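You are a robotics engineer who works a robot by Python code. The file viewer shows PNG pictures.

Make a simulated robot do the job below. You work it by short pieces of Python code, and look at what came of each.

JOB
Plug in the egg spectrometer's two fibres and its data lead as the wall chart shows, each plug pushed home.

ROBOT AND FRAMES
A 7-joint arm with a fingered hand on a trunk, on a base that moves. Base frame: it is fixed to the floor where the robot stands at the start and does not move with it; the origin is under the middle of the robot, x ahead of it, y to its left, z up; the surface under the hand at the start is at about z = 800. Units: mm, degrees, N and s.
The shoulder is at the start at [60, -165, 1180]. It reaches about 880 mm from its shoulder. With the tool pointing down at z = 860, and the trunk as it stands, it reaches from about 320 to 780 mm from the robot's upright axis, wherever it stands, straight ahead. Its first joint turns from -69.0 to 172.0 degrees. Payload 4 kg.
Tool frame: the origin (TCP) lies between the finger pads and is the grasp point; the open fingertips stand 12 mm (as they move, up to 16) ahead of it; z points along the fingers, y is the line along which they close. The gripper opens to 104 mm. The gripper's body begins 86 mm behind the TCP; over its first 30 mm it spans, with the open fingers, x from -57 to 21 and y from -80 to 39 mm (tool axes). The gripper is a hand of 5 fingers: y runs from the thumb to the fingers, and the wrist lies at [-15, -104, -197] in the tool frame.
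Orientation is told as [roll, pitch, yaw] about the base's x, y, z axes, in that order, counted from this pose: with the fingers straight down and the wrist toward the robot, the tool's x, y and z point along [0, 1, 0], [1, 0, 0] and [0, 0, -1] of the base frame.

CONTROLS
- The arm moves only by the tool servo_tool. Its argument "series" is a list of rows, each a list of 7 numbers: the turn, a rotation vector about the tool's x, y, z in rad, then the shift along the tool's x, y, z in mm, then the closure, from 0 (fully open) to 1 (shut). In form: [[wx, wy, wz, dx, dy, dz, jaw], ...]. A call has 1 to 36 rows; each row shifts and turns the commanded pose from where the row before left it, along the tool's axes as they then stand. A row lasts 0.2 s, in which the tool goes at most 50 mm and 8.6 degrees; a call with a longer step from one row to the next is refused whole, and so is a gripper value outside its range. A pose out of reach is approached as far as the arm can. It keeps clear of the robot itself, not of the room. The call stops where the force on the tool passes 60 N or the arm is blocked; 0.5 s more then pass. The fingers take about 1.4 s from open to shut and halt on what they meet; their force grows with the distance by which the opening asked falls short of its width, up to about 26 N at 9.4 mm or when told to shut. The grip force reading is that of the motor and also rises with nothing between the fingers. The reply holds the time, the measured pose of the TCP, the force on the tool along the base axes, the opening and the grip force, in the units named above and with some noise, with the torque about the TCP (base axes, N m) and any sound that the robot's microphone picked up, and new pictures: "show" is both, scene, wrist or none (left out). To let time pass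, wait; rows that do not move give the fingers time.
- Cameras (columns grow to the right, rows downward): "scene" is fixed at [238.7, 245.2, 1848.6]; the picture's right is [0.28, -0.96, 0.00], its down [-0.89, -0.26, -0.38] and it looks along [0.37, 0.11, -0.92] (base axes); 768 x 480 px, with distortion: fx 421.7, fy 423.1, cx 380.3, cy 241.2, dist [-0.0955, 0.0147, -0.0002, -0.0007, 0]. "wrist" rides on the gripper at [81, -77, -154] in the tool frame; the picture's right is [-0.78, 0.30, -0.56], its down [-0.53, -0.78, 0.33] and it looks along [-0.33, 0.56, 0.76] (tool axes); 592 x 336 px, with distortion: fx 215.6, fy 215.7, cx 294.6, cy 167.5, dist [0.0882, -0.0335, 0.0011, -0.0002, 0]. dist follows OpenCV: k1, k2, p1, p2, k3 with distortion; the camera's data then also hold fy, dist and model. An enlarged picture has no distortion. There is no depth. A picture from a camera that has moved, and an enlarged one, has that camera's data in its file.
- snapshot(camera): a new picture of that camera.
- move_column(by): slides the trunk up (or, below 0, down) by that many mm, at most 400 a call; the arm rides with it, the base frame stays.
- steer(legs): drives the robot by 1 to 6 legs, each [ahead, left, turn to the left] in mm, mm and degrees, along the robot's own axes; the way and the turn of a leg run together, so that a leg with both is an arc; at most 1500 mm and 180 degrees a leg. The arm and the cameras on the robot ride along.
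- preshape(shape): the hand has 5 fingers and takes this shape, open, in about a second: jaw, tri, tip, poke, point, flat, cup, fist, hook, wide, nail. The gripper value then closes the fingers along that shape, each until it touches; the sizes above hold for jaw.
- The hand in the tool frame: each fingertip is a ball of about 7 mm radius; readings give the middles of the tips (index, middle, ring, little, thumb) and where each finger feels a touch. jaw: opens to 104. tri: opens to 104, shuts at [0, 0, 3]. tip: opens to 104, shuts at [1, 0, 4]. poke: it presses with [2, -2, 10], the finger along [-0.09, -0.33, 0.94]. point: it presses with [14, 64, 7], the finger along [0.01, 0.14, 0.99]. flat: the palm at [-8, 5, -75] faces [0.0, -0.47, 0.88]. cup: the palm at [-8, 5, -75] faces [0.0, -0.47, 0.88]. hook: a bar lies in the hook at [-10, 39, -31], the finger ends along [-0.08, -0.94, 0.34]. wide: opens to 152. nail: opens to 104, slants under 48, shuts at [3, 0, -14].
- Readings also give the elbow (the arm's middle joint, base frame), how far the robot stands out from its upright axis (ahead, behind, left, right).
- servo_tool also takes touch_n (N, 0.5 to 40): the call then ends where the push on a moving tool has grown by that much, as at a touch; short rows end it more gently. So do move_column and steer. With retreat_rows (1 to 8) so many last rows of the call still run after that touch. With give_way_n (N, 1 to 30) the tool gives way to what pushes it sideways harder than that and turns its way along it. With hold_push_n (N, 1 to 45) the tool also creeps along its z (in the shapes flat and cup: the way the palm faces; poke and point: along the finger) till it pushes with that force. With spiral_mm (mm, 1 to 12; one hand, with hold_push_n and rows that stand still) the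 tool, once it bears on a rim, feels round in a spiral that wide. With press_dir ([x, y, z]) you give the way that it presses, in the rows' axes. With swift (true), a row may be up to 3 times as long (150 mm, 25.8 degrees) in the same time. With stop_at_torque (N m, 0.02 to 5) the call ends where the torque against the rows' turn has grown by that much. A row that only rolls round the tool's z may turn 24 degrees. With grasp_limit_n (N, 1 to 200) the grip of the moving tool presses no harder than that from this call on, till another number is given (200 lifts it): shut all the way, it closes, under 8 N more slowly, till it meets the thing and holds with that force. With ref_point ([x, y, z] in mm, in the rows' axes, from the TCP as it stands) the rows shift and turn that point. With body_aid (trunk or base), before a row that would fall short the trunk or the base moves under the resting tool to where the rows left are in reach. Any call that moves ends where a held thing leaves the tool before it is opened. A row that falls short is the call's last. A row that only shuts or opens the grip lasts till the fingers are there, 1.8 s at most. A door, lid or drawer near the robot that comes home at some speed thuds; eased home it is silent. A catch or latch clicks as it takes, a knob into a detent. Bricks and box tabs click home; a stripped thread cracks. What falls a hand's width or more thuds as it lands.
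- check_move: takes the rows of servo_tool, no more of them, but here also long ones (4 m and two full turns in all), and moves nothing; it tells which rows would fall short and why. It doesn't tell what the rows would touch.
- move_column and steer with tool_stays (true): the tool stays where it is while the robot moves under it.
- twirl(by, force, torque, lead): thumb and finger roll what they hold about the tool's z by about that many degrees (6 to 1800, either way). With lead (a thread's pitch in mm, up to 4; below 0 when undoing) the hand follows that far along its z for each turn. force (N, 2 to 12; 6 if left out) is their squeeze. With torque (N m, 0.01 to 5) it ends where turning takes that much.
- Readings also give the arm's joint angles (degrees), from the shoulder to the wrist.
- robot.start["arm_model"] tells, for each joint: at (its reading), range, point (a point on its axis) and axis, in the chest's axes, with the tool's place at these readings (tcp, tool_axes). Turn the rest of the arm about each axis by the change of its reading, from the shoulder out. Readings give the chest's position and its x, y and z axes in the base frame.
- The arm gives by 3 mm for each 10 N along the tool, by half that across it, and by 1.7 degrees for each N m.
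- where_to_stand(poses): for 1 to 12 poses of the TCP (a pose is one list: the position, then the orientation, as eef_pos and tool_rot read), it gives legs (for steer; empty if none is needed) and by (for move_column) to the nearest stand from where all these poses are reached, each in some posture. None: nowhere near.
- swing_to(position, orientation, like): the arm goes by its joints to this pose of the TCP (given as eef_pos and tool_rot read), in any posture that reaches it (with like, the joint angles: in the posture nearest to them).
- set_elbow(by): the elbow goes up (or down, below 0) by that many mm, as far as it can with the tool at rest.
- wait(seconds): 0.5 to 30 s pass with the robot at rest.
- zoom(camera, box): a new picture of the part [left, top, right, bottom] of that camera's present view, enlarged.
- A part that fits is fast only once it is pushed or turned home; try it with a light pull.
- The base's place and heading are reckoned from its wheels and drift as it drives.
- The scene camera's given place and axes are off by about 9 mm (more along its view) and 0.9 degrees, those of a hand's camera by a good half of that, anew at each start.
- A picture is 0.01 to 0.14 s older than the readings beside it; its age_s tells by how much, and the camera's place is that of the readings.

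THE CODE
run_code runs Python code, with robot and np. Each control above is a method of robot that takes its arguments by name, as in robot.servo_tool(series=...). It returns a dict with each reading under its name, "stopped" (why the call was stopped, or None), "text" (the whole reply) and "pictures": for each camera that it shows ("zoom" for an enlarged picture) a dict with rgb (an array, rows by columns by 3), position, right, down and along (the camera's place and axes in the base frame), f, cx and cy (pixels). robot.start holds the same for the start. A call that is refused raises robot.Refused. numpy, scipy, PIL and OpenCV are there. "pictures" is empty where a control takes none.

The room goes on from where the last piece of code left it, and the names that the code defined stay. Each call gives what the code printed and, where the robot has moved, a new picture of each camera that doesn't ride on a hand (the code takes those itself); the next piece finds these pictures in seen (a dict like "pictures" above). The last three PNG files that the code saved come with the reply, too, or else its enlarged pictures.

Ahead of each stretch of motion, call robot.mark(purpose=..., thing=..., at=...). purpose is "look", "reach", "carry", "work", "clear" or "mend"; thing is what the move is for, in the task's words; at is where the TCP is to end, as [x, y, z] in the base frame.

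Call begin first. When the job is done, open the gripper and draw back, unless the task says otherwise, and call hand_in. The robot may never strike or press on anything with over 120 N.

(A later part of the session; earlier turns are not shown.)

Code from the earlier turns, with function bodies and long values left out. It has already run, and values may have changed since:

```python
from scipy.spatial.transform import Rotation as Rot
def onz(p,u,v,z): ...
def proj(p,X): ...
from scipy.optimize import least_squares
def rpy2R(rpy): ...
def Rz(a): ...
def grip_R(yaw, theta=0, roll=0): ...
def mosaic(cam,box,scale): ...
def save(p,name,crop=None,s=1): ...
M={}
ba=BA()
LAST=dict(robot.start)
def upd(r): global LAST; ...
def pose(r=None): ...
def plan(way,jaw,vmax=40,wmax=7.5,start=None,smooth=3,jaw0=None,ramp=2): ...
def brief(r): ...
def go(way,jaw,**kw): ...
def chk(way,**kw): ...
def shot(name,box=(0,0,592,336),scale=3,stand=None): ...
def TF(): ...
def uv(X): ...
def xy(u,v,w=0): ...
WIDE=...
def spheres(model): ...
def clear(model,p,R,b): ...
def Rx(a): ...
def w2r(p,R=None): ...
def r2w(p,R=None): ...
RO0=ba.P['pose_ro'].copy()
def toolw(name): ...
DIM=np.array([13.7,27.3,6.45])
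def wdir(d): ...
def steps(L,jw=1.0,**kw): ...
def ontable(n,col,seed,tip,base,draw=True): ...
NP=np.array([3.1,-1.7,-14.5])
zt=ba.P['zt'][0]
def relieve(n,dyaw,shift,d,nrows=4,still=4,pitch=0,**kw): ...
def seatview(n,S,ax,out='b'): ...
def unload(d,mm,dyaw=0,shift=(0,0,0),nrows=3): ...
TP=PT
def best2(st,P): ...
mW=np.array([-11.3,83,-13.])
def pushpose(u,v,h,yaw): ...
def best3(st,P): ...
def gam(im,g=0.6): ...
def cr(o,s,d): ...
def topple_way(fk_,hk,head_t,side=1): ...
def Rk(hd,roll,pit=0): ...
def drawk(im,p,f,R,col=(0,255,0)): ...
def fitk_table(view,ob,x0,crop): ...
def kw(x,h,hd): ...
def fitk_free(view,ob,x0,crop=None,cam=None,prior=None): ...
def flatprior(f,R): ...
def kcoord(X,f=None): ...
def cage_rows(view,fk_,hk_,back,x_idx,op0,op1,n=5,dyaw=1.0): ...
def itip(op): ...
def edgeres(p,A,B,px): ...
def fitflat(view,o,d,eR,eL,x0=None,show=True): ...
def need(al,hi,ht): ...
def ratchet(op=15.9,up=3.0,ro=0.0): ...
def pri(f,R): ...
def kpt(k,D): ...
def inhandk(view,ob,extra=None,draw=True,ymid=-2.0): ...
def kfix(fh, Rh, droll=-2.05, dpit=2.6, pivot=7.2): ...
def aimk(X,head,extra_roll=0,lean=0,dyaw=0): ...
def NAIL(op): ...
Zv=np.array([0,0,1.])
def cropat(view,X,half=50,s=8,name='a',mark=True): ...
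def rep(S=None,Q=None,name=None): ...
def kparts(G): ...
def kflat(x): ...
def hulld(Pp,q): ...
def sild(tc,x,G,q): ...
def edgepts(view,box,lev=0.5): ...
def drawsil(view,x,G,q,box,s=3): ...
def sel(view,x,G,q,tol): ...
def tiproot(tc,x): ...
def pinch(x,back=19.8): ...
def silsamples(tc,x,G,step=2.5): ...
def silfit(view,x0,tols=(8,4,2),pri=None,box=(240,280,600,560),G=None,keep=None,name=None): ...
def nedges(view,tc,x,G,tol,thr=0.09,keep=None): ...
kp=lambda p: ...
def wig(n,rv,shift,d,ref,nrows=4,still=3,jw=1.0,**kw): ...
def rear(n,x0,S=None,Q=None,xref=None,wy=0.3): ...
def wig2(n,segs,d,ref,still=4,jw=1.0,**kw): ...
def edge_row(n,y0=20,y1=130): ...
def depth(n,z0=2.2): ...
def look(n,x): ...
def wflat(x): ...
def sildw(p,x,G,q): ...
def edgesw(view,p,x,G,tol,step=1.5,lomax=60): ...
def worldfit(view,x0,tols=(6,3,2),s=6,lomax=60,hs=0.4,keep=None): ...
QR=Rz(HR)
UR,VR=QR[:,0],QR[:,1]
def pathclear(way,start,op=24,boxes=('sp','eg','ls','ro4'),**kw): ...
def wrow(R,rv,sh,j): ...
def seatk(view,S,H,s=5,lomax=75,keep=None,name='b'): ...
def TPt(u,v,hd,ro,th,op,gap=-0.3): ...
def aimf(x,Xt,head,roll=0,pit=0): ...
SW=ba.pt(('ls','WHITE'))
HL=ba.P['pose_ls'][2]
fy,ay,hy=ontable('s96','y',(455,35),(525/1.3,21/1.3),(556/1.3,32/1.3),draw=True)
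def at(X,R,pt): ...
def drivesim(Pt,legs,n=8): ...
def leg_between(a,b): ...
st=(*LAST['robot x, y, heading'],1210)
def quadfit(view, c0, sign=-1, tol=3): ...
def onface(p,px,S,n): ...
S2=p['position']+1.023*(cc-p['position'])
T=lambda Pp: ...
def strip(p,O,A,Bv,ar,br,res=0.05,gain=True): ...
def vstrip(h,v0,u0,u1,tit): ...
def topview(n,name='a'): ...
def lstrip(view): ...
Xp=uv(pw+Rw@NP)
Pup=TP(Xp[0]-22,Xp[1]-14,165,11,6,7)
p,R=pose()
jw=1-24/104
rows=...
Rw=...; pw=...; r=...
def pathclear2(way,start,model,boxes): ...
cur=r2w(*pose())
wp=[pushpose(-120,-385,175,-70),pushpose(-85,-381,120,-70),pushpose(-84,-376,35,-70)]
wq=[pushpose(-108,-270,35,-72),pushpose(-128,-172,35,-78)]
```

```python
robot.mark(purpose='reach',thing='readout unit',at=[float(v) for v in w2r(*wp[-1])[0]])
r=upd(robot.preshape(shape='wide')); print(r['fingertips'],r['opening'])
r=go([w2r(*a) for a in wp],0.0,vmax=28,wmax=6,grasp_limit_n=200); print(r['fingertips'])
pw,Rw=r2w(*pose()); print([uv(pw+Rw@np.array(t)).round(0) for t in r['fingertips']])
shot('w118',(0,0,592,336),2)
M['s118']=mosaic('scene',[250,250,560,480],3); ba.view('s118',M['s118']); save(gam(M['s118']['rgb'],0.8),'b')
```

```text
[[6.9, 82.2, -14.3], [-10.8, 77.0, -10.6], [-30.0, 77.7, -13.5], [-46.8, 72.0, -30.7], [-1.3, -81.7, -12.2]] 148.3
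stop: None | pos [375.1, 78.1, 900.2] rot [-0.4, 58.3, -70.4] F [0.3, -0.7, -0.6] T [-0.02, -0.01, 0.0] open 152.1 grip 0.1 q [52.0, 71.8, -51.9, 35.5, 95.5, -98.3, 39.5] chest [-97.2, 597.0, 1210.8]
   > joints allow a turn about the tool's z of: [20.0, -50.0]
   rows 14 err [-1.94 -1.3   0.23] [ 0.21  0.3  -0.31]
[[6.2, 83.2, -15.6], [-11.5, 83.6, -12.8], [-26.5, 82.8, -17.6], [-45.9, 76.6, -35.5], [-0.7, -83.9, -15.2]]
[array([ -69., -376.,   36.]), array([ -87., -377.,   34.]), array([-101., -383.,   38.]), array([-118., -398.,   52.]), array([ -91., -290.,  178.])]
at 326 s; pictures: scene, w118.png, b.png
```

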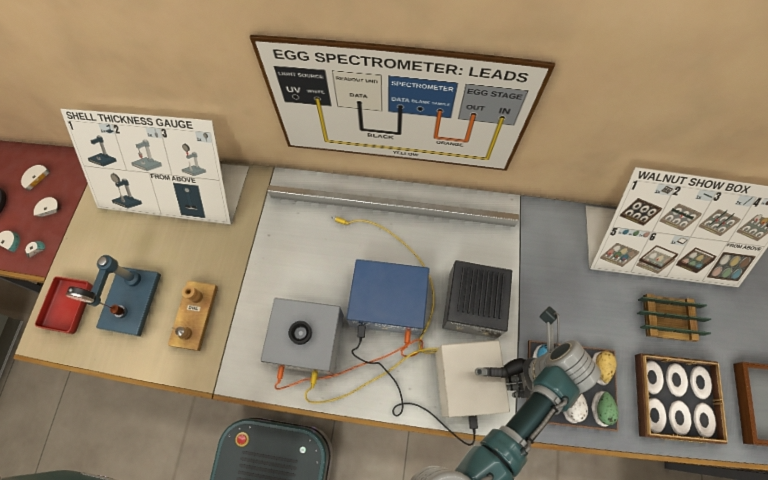

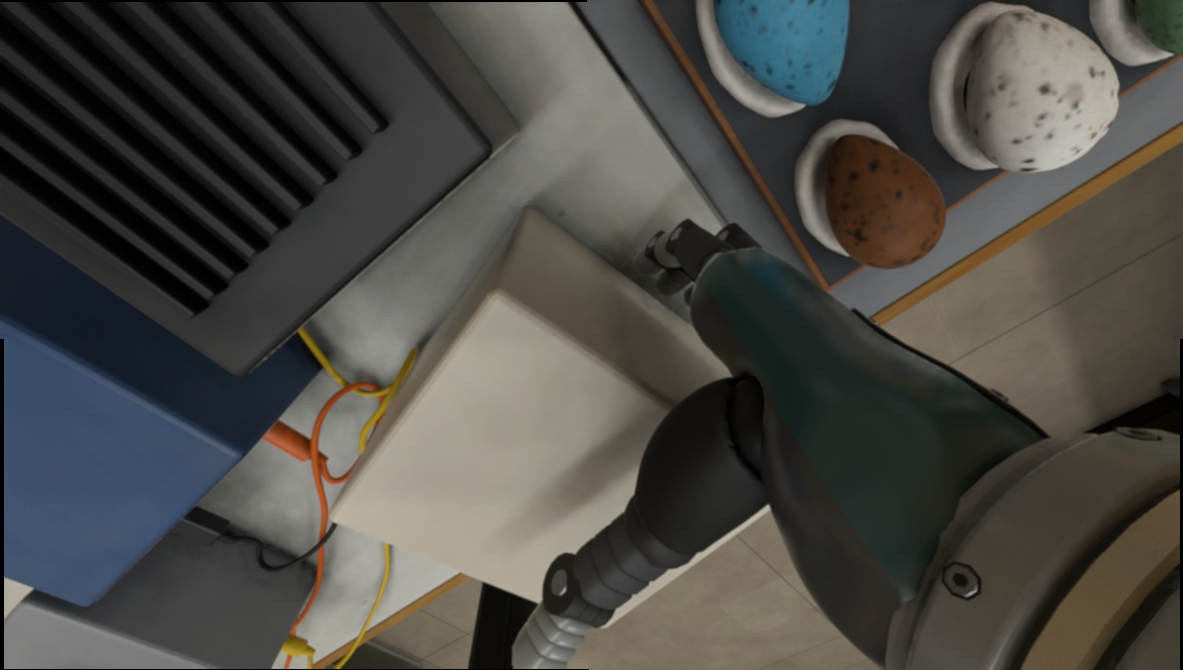

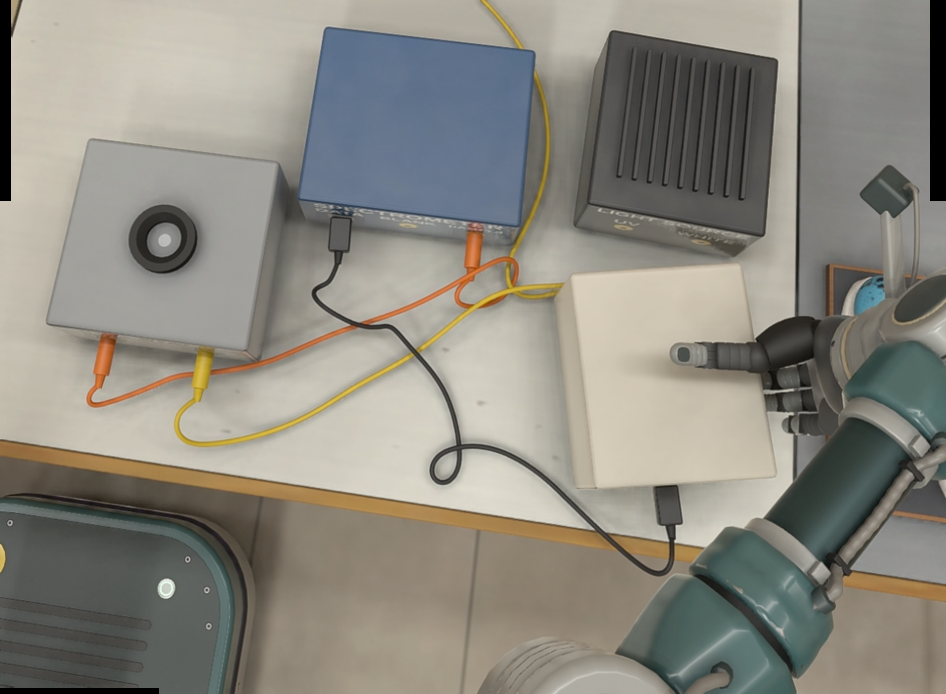

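```python
robot.mark(purpose='work',thing='readout unit back to its place',at=[float(v) for v in w2r(*wq[-1])[0]])
r=go([w2r(*pushpose(-103,-290,35,-70))],0.0,vmax=5,touch_n=32)
M['s119']=mosaic('scene',[250,250,560,480],3); ba.view('s119',M['s119']); save(gam(M['s119']['rgb'],0.8),'b')
shot('w119',(0,0,592,336),2)
```

```text
stop: None | pos [347.9, 152.5, 899.8] rot [0.0, 55.1, -69.8] F [6.8, -16.8, -0.3] T [-1.07, -0.43, 0.11] open 152.0 grip 0.1 q [35.1, 88.0, -52.0, 72.7, 109.5, -82.0, 59.1] chest [-96.7, 593.4, 1209.9]
   > touch: [[5.6, 80.8, -12.6], [-11.1, 81.5, -11.4], [-28.9, 81.1, -12.4], -, -]
   > joints allow a turn about the tool's z of: [50.0, -110.0]
   rows 20 err [ 3.73 -8.61 -0.17] [-2.72 -1.   -0.05]
at 331 s; pictures: scene, b.png, w119.png
```

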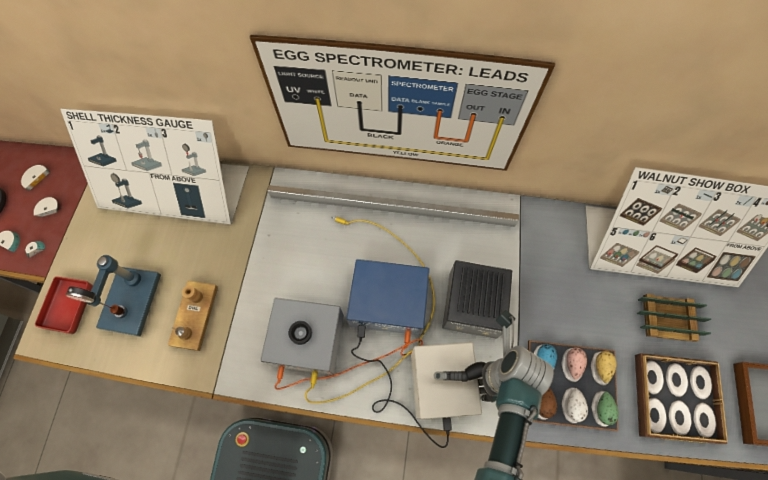

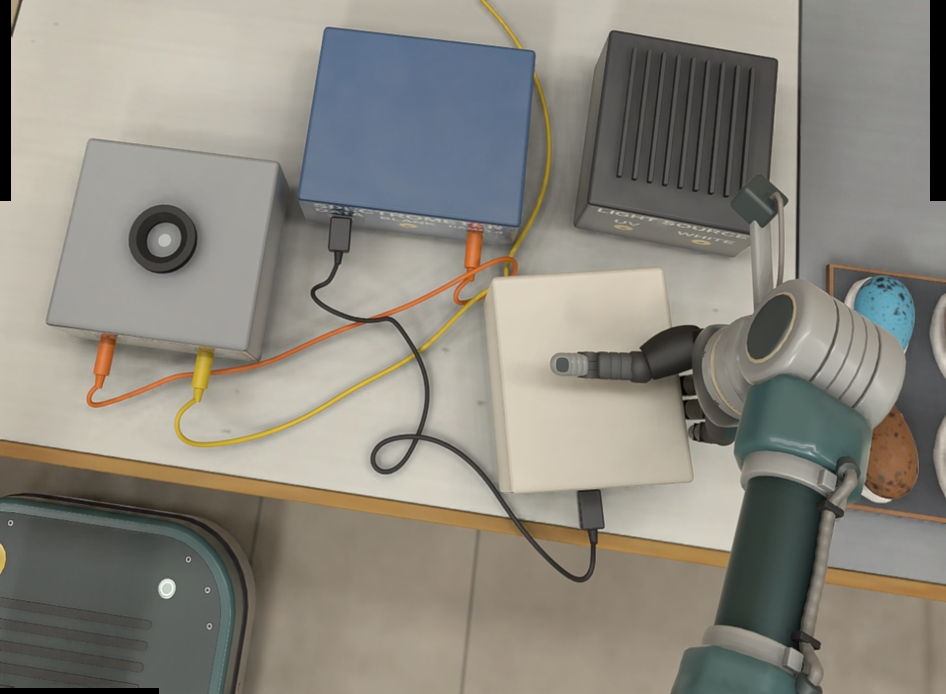

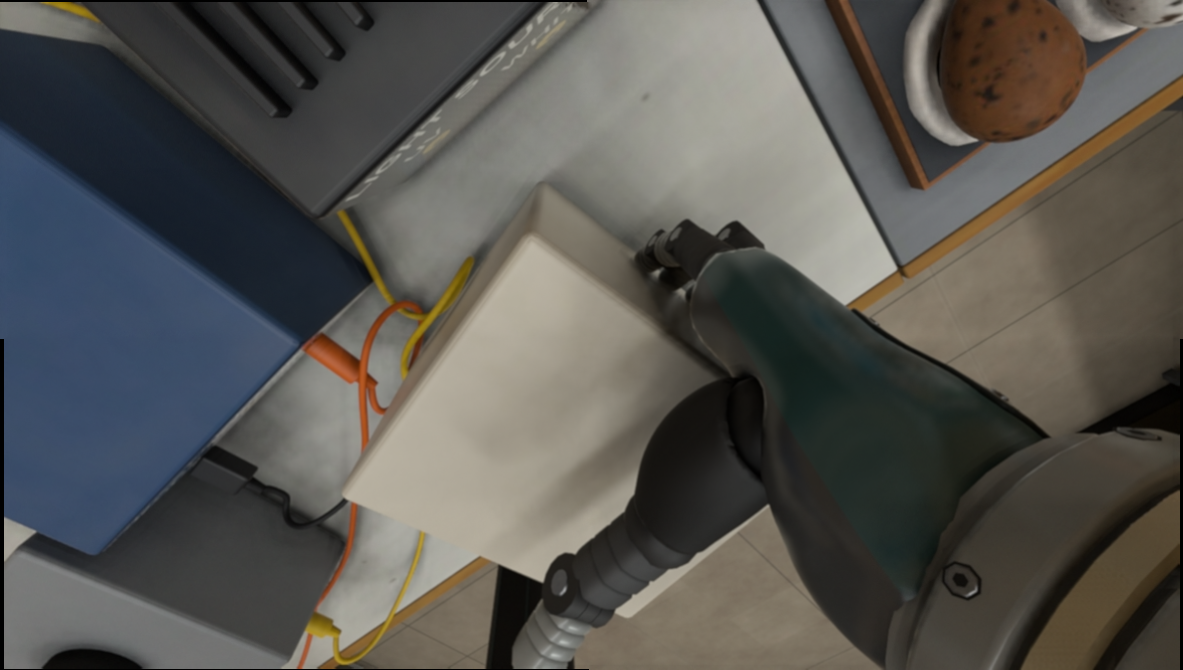

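```python
def ropose(view,C,h=122):
    p=ba.camd(view); X={k:uv(onz(p,*v,zt+h))[:2] for k,v in C.items()}; L={'BL':(74,64),'BR':(74,-64),'FR':(-74,-64),'FL':(-74,64)}
    o=least_squares(lambda x:np.concatenate([x[:2]+Rz(x[2])[:2,:2]@np.array(L[k])-X[k] for k in X]),[-120,-200,10]); x=o.x
    s0=uv(np.r_[RO0[:2],zt]); print('centre',x[:2],'yaw',round(x[2],1),'from start',round(np.linalg.norm(x[:2]-s0[:2]),1),round(x[2]+TF()[2]-RO0[2],1),{k:(x[:2]+Rz(x[2])[:2,:2]@(np.array(L[k])*[75/74,65/64])).round(0) for k in L},'res',np.abs(o.fun).max().round(1)); return x
xro=ropose('s119',dict(BL=(493,278),BR=(662,268),FR=(693,482),FL=(512,492)))
print(uv(ba.pt(('sp','SAMPLE')))); pw,Rw=r2w(*pose()); print([uv(pw+Rw@np.array(t)).round(0) for t in LAST['fingertips']])
save(gam(mosaic('scene',[385,315,445,375],6)['rgb'],0.8),'a')
```

```text
centre [-108.47 -235.53] yaw 10.7 from start 146.7 -4.4 {'BL': array([ -47., -158.]), 'BR': array([ -23., -286.]), 'FR': array([-170., -313.]), 'FL': array([-194., -186.])} res 0.7
[  -0.   -144.96   38.67]
[array([ -82., -302.,   39.]), array([-100., -304.,   37.]), array([-116., -309.,   39.]), array([-130., -327.,   56.]), array([-107., -208.,  176.])]
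at 331 s; pictures: a.png
```

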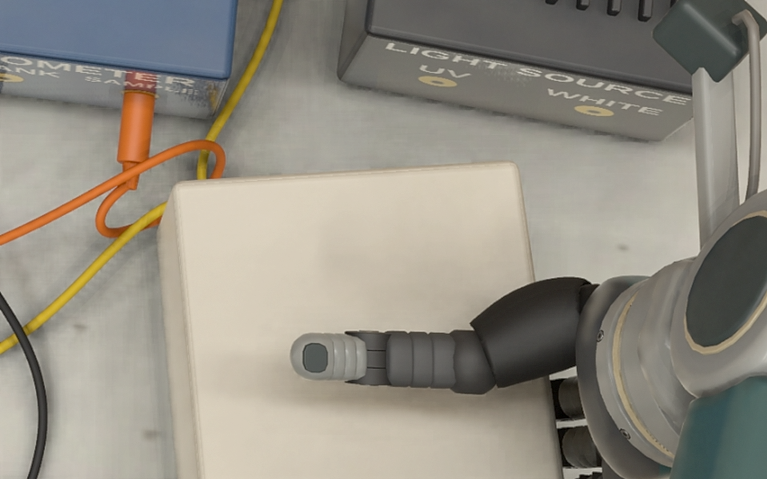

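```python
d=lambda a,L: L*(Rz(TF()[2]+a)@np.array([0,1.,0]))
r=steps([d(13,5)]*13,jw=0.0,touch_n=12)
M['s120']=mosaic('scene',[250,250,560,480],3); ba.view('s120',M['s120']); save(gam(M['s120']['rgb'],0.8),'b')
shot('w120',(0,0,592,336),2)
```

```text
stop: None | pos [321.7, 215.8, 902.9] rot [0.3, 55.7, -69.4] F [5.1, -13.6, -1.6] T [-0.78, -0.29, 0.06] open 152.1 grip 0.1 q [31.7, 94.4, -54.1, 89.9, 112.5, -73.4, 68.4] chest [-98.0, 594.9, 1209.1]
   > touch: [[6.2, 78.7, -10.1], [-11.0, 80.2, -9.6], -, -, -]
   > joints allow a turn about the tool's z of: [50.0, -60.0]
at 334 s; pictures: scene, b.png, w120.png
```

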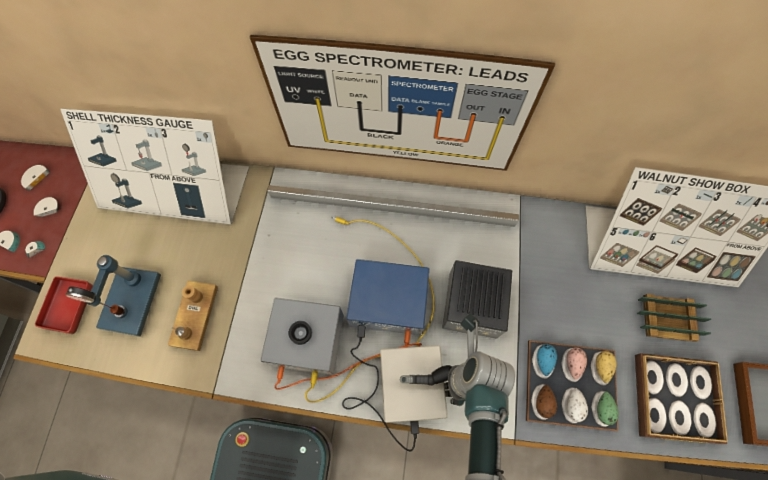

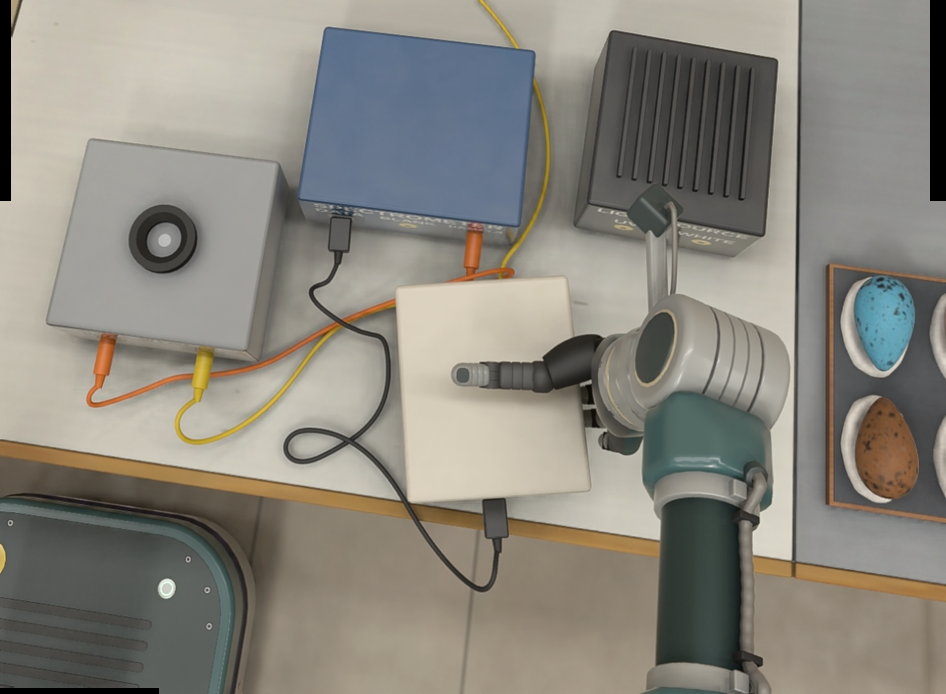

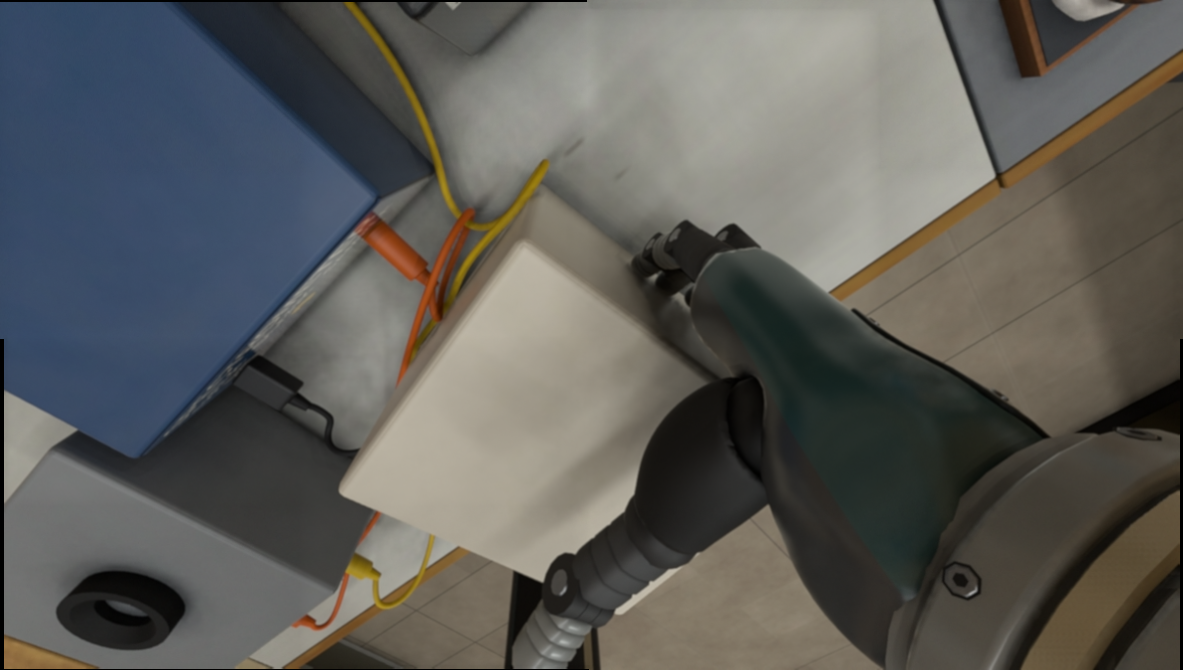

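```python
xro=ropose('s120',dict(BL=(397,286),BR=(567,276),FR=(591,491),FL=(408,503)))
pw,Rw=r2w(*pose()); print([uv(pw+Rw@np.array(t)).round(0) for t in LAST['fingertips']], uv(pw+Rw@mW))
shot('w121',(130,60,300,240),6); save(gam(M['w121']['rgb'],0.8),'a',s=0.9)
```

```text
centre [-123.75 -164.92] yaw 10.6 from start 77.4 -4.5 {'BL': array([-62., -87.]), 'BR': array([ -38., -215.]), 'FR': array([-186., -243.]), 'FL': array([-209., -115.])} res 0.6
[array([ -98., -231.,   42.]), array([-115., -234.,   41.]), array([-131., -241.,   43.]), array([-146., -260.,   58.]), array([-123., -142.,  179.])] [-115.42 -234.79   40.16]
at 334 s; pictures: w121.png, a.png
```

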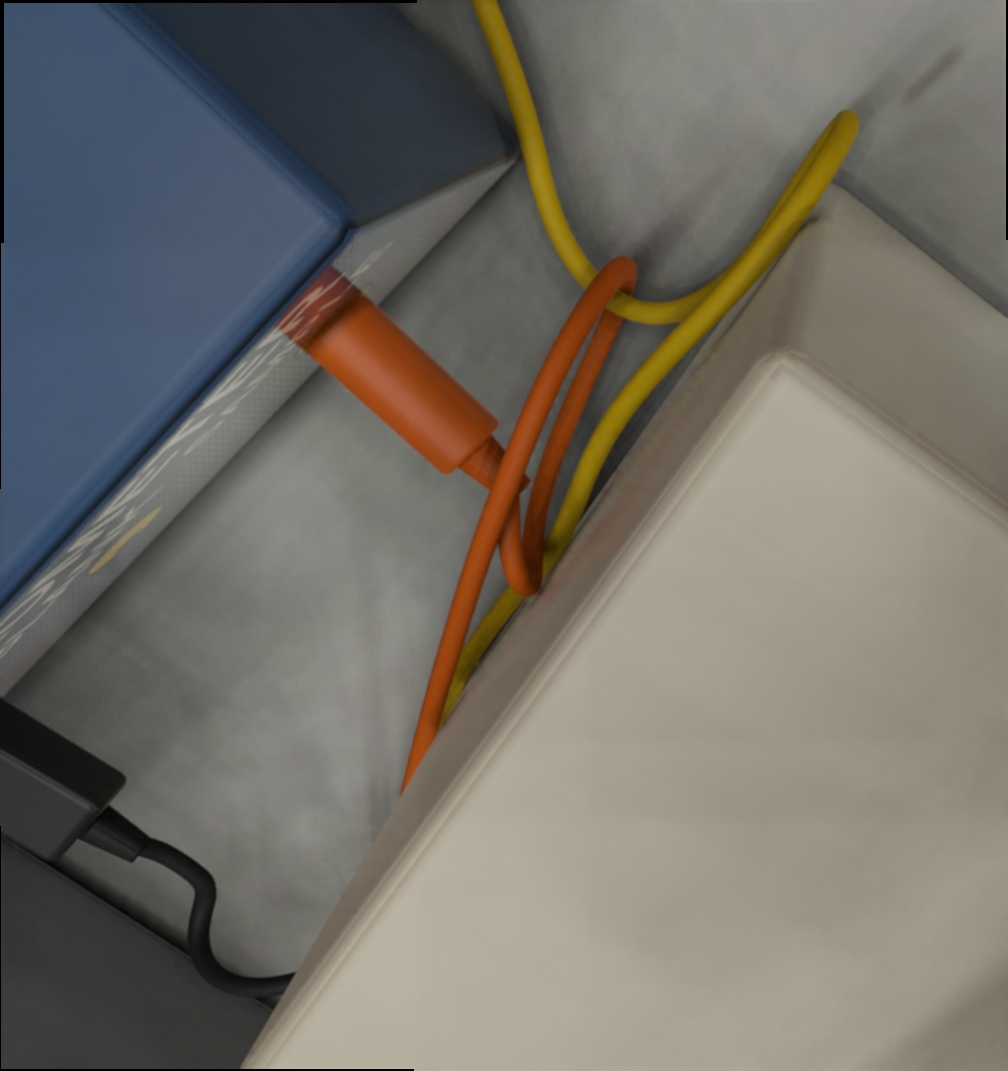

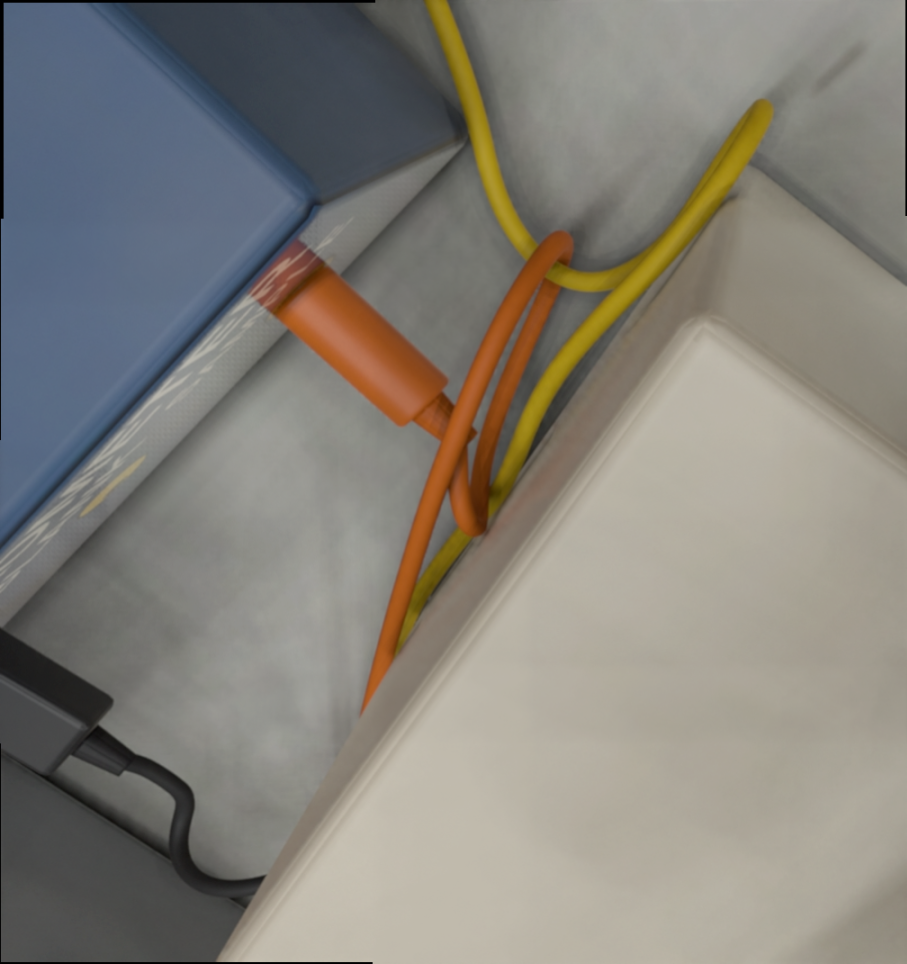

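```python
p,R=pose(); rows=[]; Rc=R.copy(); n=11
for i in range(n):
    w=Rc.T@wdir(np.radians(-5.6/n)*Zv); s=Rc.T@wdir(d(12,53/n)-2/n*Zv); rows.append([*map(float,w),*map(float,s),0.0]); Rc=Rc@Rot.from_rotvec(w).as_matrix()
r=upd(robot.servo_tool(series=rows,ref_point=[float(v) for v in mW],touch_n=12)); brief(r)
M['s122']=mosaic('scene',[250,250,560,480],3); ba.view('s122',M['s122']); save(gam(M['s122']['rgb'],0.8),'b')
shot('w122',(0,0,592,336),2)
```

```text
stop: None | pos [306.0, 264.2, 903.5] rot [0.1, 55.4, -74.9] F [4.2, -15.4, -1.8] T [-0.85, -0.21, 0.13] open 152.0 grip 0.1 q [30.3, 98.1, -55.2, 102.1, 111.8, -65.7, 81.6] chest [-98.2, 594.6, 1209.0]
   > touch: [[5.2, 78.5, -10.1], [-11.7, 79.4, -9.4], -, -, -]
   > joints allow a turn about the tool's z of: [70.0, -70.0]
at 337 s; pictures: scene, b.png, w122.png
```

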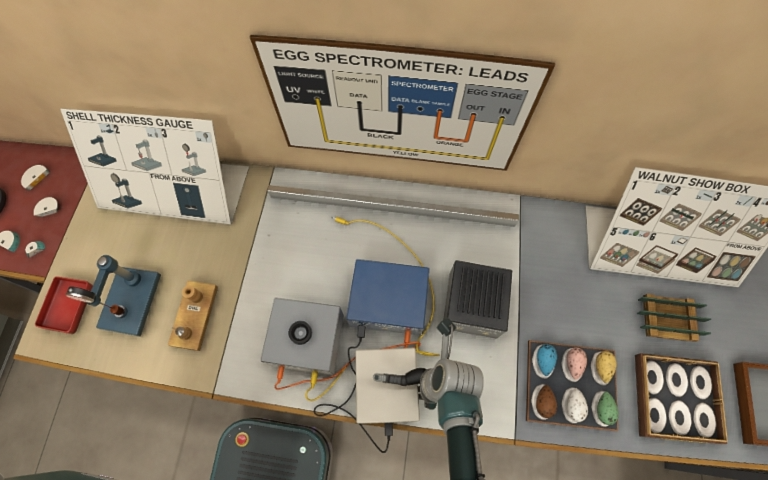

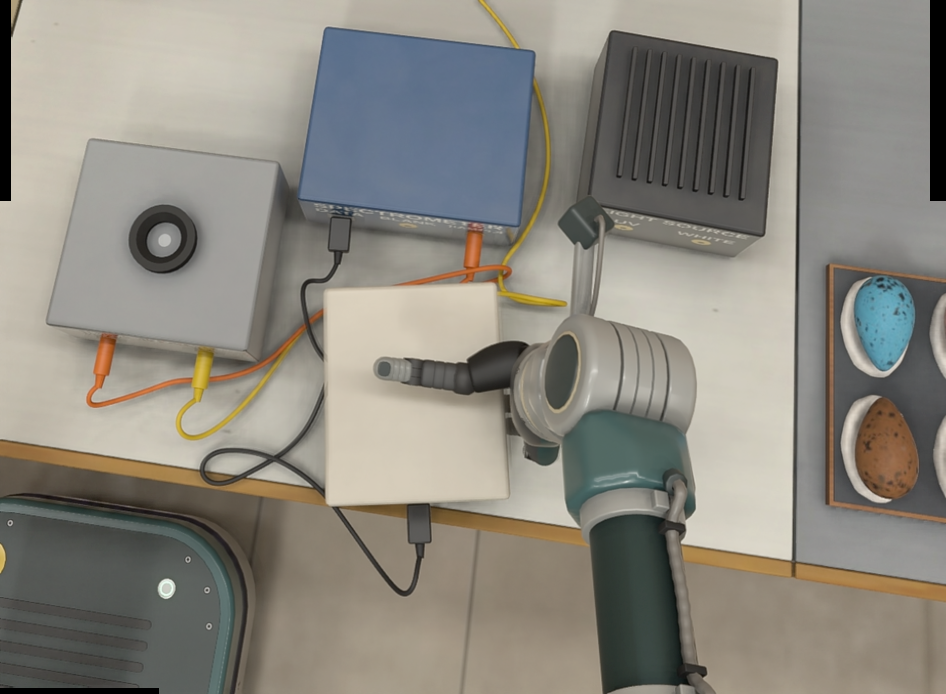

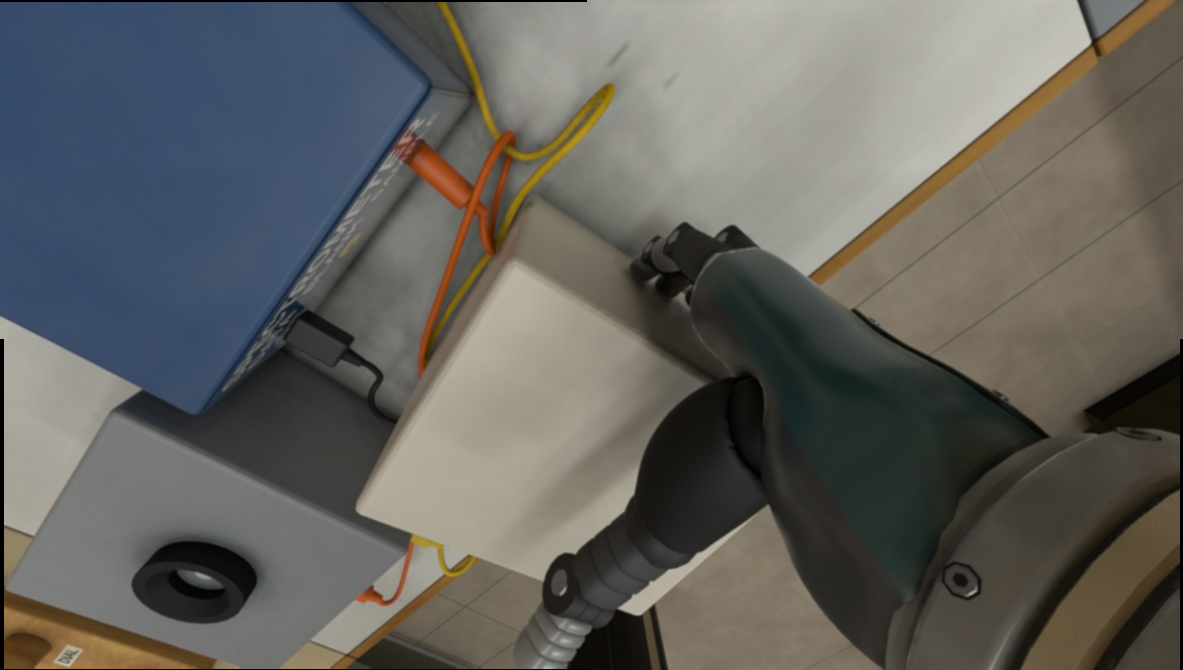

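```python
xro=ropose('s122',dict(BL=(324,289),BR=(497,282),FR=(510,499),FL=(326,505)))
c=xy(*xro[:2]); ba.P['pose_ro9']=np.array([c[0],c[1],xro[2]+TF()[2]])
M['s123']=mosaic('scene',[320,195,440,260],6); ba.view('s123',M['s123']); save(gam(M['s123']['rgb'],0.8),'a')
p=ba.camd('s123'); print(proj(p,fy),proj(p,fy+ay*DIM[0]),proj(p,fy-14*ay))
```

```text
centre [-134.04 -110.45] yaw 9.2 from start 32.5 -5.8 {'BL': array([-70., -34.]), 'BR': array([ -50., -163.]), 'FR': array([-198., -187.]), 'FL': array([-218.,  -58.])} res 0.7
[ 96.05 144.49] [ 68.77 134.83] [124.03 154.4 ]
at 337 s; pictures: a.png
```

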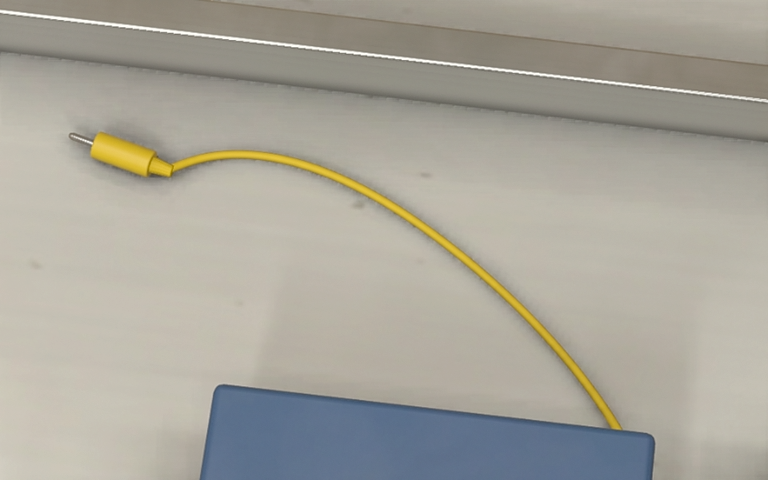

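```python
p=ba.camd('s123')
for px in [(0,53),(400,97),(768,140)]: print('foot',uv(onz(p,*px,zt)))
for h in (25,30,35,40): print(h,[uv(onz(p,*px,zt+h))[0].round(1) for px in [(0,11),(400,56),(768,101)]],[uv(onz(p,*px,zt+h))[0].round(1) for px in [(170,0),(768,65)]])
ba.view('w102',M['w102'],stand=4); q=ba.camd('w102')
print('w foot',[uv(onz(q,*px,zt)) for px in [(0,213),(250,128),(515,30)]])
for h in (25,30,35,40): print(h,[uv(onz(q,*px,zt+h))[:2].round(1) for px in [(0,151),(250,76),(490,8)]])
fy,ay,hy=ontable('s123','y',(122,154),(68.8,134.8),(96,144.5),draw=False)
```

```text
foot [330.37 136.66   0.11]
foot [330.13 -52.24   0.11]
foot [ 328.62 -222.72    0.11]
25 [np.float64(339.3), np.float64(338.3), np.float64(335.6)] [np.float64(354.4), np.float64(353.9)]
30 [np.float64(336.6), np.float64(335.7), np.float64(333.0)] [np.float64(351.7), np.float64(351.2)]
35 [np.float64(334.0), np.float64(333.1), np.float64(330.4)] [np.float64(349.0), np.float64(348.5)]
40 [np.float64(331.4), np.float64(330.4), np.float64(327.8)] [np.float64(346.3), np.float64(345.8)]
w foot [array([334.33,  98.56,   0.11]), array([326.33, -54.2 ,   0.11]), array([ 319.22, -401.28,    0.11])]
25 [array([348.1,  75.7]), array([345.2, -76.8]), array([ 334.4, -362.6])]
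30 [array([342.4,  76.4]), array([339.5, -73.4]), array([ 328.9, -354.3])]
35 [array([336.6,  77.1]), array([333.8, -70.1]), array([ 323.4, -346. ])]
40 [array([330.9,  77.9]), array([328.1, -66.7]), array([ 317.9, -337.7])]
front [675.   532.25 807.92] heading 85.0 uv [285.97  82.62   6.45]
at 337 s; pictures: none, as the robot has not moved
```

```python
c=xy(330.2+8,0); ba.P['pose_ra']=np.array([c[0],c[1],TF()[2]]); ba.P['dim_ra']=np.array([1000,16,40.])
Xy=uv(fy-17.5*ay); hyt=hy-TF()[2]; print(Xy,hyt)
for th in (0,6):
  for ro in (0,-5,-8,-12):
    print(th,ro,[(dd,)+clear(NAIL(20),*TPt(Xy[0],Xy[1],hyt+dd,ro,th,20),'ra') for dd in (-15,-8,0,8,15)])
Rw_=grip_R(HL,2,0)
for ro in (0,5,10):
    for th in (0,5):
        R_=grip_R(HL,th,ro); Pw=(SW-17.5*Rz(HL)[:,0]-R_@NP,R_); print(ro,th,clear(NAIL(10),*Pw,'ls'),clear(NAIL(10),*Pw,'ro9'),clear(NAIL(10),*Pw,'table'),best2(st,w2r(*Pw)))
print(uv(SW),HL, LAST['trunk travel left (down, up)'])
for z in (1130,1170,1210): print(z,best2((*st[:3],z),w2r(*TPt(Xy[0],Xy[1],hyt,-8,0,20))))
```

```text
[281.66  65.66   6.45] 75.75009381133884
0 0 [(-15, 1.2, 0), (-8, -0.5, 0), (0, -1.8, 0), (8, -2.3, 0), (15, -2.1, 0)]
0 -5 [(-15, 3.6, 0), (-8, 1.9, 0), (0, 0.7, 0), (8, 0.3, 0), (15, 0.6, 0)]
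0 -8 [(-15, 5.5, 0), (-8, 4.0, 0), (0, 2.9, 0), (8, 2.6, 0), (15, 2.8, 0)]
0 -12 [(-15, 8.7, 0), (-8, 7.4, 0), (0, 6.5, 0), (8, 6.2, 0), (15, 6.4, 0)]
6 0 [(-15, 2.7, 0), (-8, 0.6, 0), (0, -1.1, 0), (8, -2.0, 0), (15, -2.1, 0)]
6 -5 [(-15, 5.1, 0), (-8, 3.1, 0), (0, 1.5, 0), (8, 0.7, 0), (15, 0.6, 0)]
6 -8 [(-15, 7.0, 0), (-8, 5.2, 0), (0, 3.7, 0), (8, 3.0, 0), (15, 2.9, 0)]
6 -12 [(-15, 10.2, 0), (-8, 8.6, 0), (0, 7.2, 0), (8, 6.5, 0), (15, 6.4, 0)]
0 0 (-0.2, 0) (73.8, 7) (30.7, 0) (np.float64(43.28409912280104), array([ 69.32,  71.94, -95.96,  73.14,  52.09, -71.72, 109.68]))
0 5 (4.9, 0) (68.2, 7) (30.7, 0) (np.float64(47.444212549196294), array([ 70.01,  74.31, -98.12,  76.59,  50.12, -67.56, 115.14]))
5 0 (1.3, 5) (87.9, 7) (29.6, 0) (np.float64(46.2125364771552), array([ 72.43,  72.43, -99.04,  71.02,  58.87, -68.79, 105.48]))
5 5 (6.4, 0) (82.6, 7) (29.6, 0) (np.float64(48.496361685072145), array([ 64.25,  75.07, -89.25,  74.58,  54.52, -66.5 , 109.31]))
10 0 (1.1, 5) (101.6, 7) (28.5, 0) (np.float64(46.64709162253), array([ 67.92,  72.87, -91.68,  68.38,  63.23, -68.35,  99.54]))
10 5 (6.6, 5) (96.9, 7) (28.5, 0) (np.float64(51.09927761748963), array([ 67.37,  75.43, -92.36,  72.07,  61.81, -63.9 , 104.63]))
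[  16.73 -330.05   38.66] 5.629613333750424 [-705.0, 205.0]
1130 (np.float64(55.2621163852979), array([ 75.56,  32.26, -91.39,  61.77,  42.47, -48.68,  64.27]))
1170 (np.float64(53.012869504328876), array([ 72.13,  30.01, -92.07,  57.2 ,  40.09, -44.65,  65.95]))
1210 (np.float64(49.1247087547206), array([ 66.54,  27.02, -87.42,  51.12,  35.91, -41.41,  64.62]))
at 337 s; pictures: none, as the robot has not moved
```

```python
cur=r2w(*pose()); f0=uv(cur[0]+cur[1]@mW); print(f0)
wa=[pushpose(f0[0]+4,f0[1]-34,48,-75),at(xy(-105,-230,135),rpy2R([0,0,-72])@Rx(45),mW),at(xy(-60,-215,170),rpy2R([0,0,-66])@Rx(25),mW)]
print(pathclear2(wa,pushpose(f0[0],f0[1]-12,40,-75),WIDE,('ro9','sp','ls')))
Hy=TP(Xy[0]-1,Xy[1],26,hyt-4,-8,6)
wb=[TP(90,-70,175,42,0,4),TP(265,55,130,hyt-4,-8,6),TP(Xy[0]-3,Xy[1],70,hyt-4,-8,6),Hy]
print(pathclear2(wb,wa[-1],NAIL(40),('ro9','sp','ls','eg')),pathclear2(wb,wa[-1],NAIL(20),('ra',)))
c=chk([w2r(*a) for a in wa+wb])
if 'every row is in reach' in c['text']:
    robot.mark(purpose='clear',thing='readout unit',at=[float(v) for v in w2r(*wa[-1])[0]])
    r=go([w2r(*a) for a in wa],0.0,vmax=26,wmax=6)
    robot.mark(purpose='reach',thing='free plug of the yellow fibre',at=[float(v) for v in w2r(*TP(Xy[0],Xy[1],8,hyt-4,-8,6))[0]])
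    r=upd(robot.preshape(shape='nail')); print(r['fingertips'])
    r=go([w2r(*a) for a in wb],1-21/104,vmax=32,wmax=6,jaw0=0.0); print(r['fingertips'])
    shot('w124',(200,100,400,290),6); ba.view('w124',M['w124'],stand=5); p=ba.camd('w124'); print(proj(p,fy),proj(p,fy+ay*DIM[0]),proj(p,fy-14*ay))
```

```text
[-128.49 -184.53   41.08]
{'ro9': ((17.3, 1), array([-122., -143.,  104.])), 'sp': ((93.3, 0), array([ -76., -139.,  192.])), 'ls': ((95.0, 0), array([ -73., -137.,  192.])), 'eggs': np.float64(181.7)}
{'ro9': ((65.1, 0), array([ -55., -128.,  190.])), 'sp': ((56.2, 7), array([284.,  63.,  12.])), 'ls': ((116.8, 0), array([ -19., -114.,  183.])), 'eg': ((102.8, 4), array([116., -53., 154.])), 'eggs': np.float64(284.9)} {'ra': ((11.1, 0), array([284.,  63.,  12.])), 'eggs': np.float64(289.8)}
20 rows: every row is in reach
fingertips at the last pose, as now bent (base frame): [[752.0, 520.0, 840.0], [751.0, 504.0, 837.0], [750.0, 486.0, 839.0], [740.0, 467.0, 857.0], [591.0, 540.0, 822.0]]
stop: None | pos [360.8, 269.3, 993.3] rot [0.1, 27.3, -65.8] F [-0.4, 0.6, 0.1] T [-0.01, 0.0, 0.0] open 151.6 grip 0.0 q [43.1, 88.8, -41.1, 112.2, 80.0, -93.4, 97.4] chest [-98.8, 598.4, 1210.8]
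   > joints allow a turn about the tool's z of: [30.0, -190.0]
   rows 10 err [ 0.96  4.43 -1.46] [ 2.13  0.86 -0.09]
[[1.0, 58.9, 2.2], [-9.9, -3.6, -44.2], [-25.4, -6.9, -49.3], [-36.6, -7.5, -56.7], [0.1, -59.6, 1.5]]
stop: None | pos [677.6, 519.2, 812.1] rot [6.1, -7.8, -9.0] F [0.4, 0.0, 0.1] T [-0.01, 0.0, -0.05] open 21.8 grip 0.1 q [55.1, 27.4, -59.4, 57.0, 25.0, -48.4, 57.2] chest [-97.4, 599.7, 1211.2]
   > joints allow a turn about the tool's z of: [60.0, -30.0]
   rows 19 err [ 1.56  1.84 -1.  ] [ 0.13  0.18 -0.2 ]
[[3.9, 18.1, -14.4], [-9.2, -4.0, -47.3], [-24.8, -6.0, -55.1], [-36.5, -7.9, -62.1], [2.1, -18.2, -15.0]]
[443.86 642.78] [357.01 604.83] [528.84 679.92]
at 346 s; pictures: scene, w124.png
```

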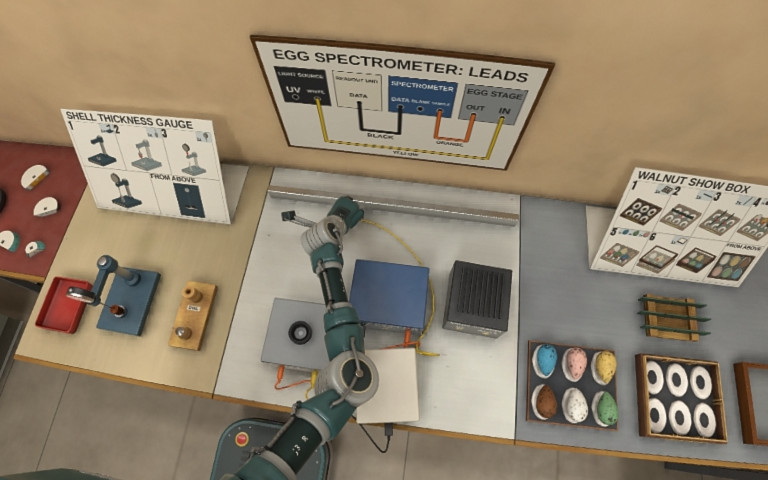

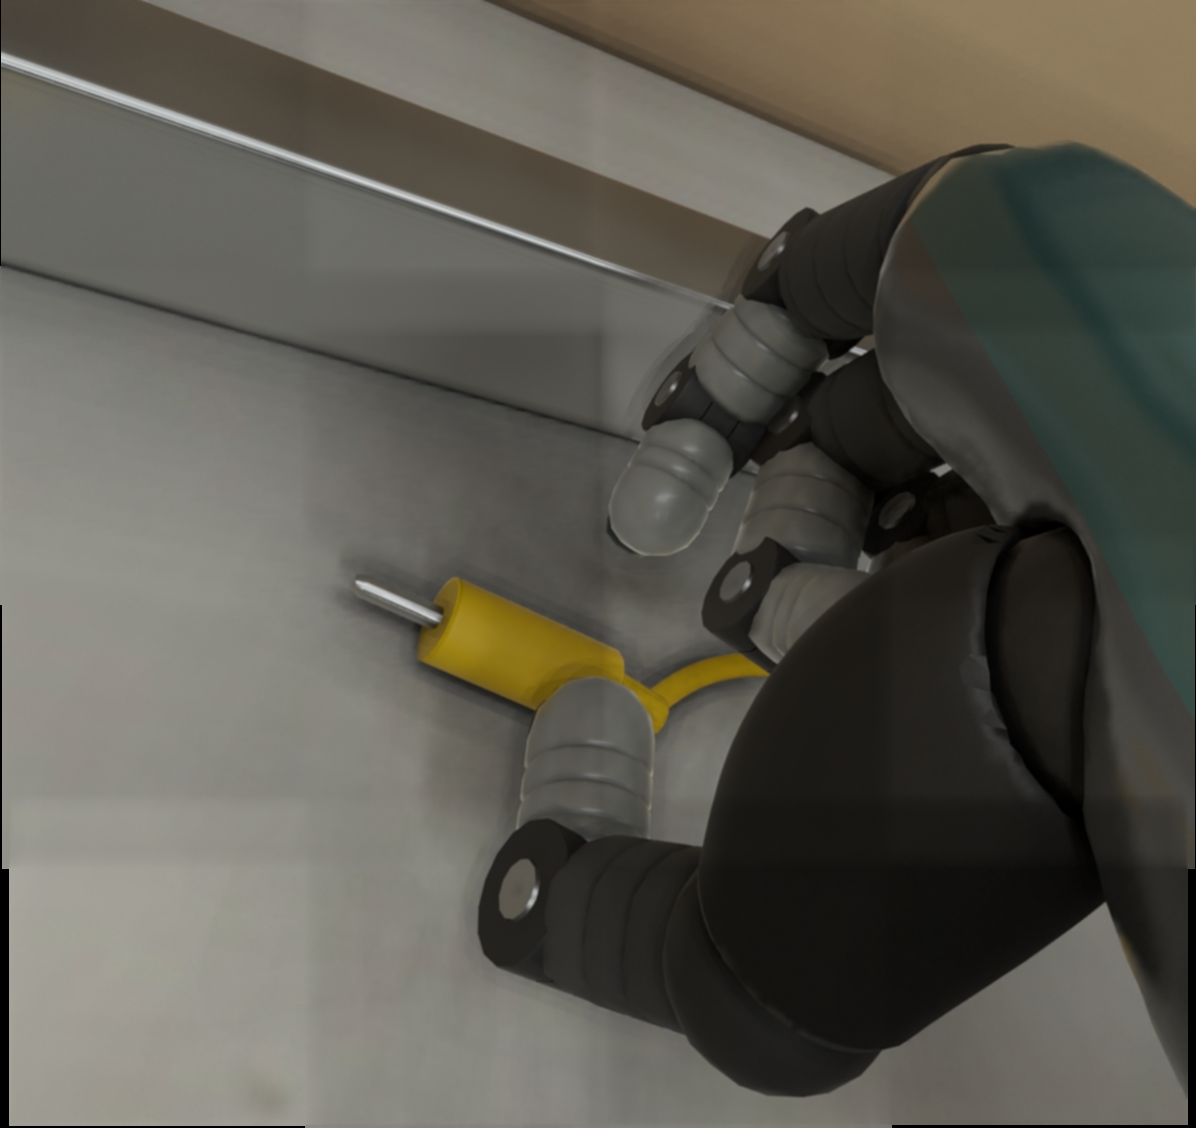

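```python
fy2,ay2,hy2=ontable('w124','y',(520,650),(354,581),(439,620))
p=ba.camd('w124'); print([uv(onz(p,*px,zt)).round(1) for px in [(0,265),(300,349),(630,440)]])
for h in (36,40,44): print(h,[uv(onz(p,*px,zt+h)).round(1) for px in [(0,62),(400,196),(720,304)]])
S0=toolw('w124'); print(S0[0]-r2w(*pose())[0])
print('plug radius px check', np.linalg.norm(fy2-p['position']))
```

```text
front [678.33 533.55 807.92] heading 84.7 uv [289.47  83.37   6.45]
[array([334.8, 149.9,   0.1]), array([334.2, 105. ,   0.1]), array([333.7,  43.4,   0.1])]
36 [array([337.8, 156.7,  36.1]), array([337.8, 103.7,  36.1]), array([337.5,  48.8,  36.1])]
40 [array([333.9, 156.7,  40.1]), array([333.8, 105.4,  40.1]), array([333.6,  52.1,  40.1])]
44 [array([329.9, 156.7,  44.1]), array([329.9, 107. ,  44.1]), array([329.7,  55.5,  44.1])]
[ 1.66 -1.97  3.04]
plug radius px check 189.20323433588294
at 346 s; pictures: ot.png
```

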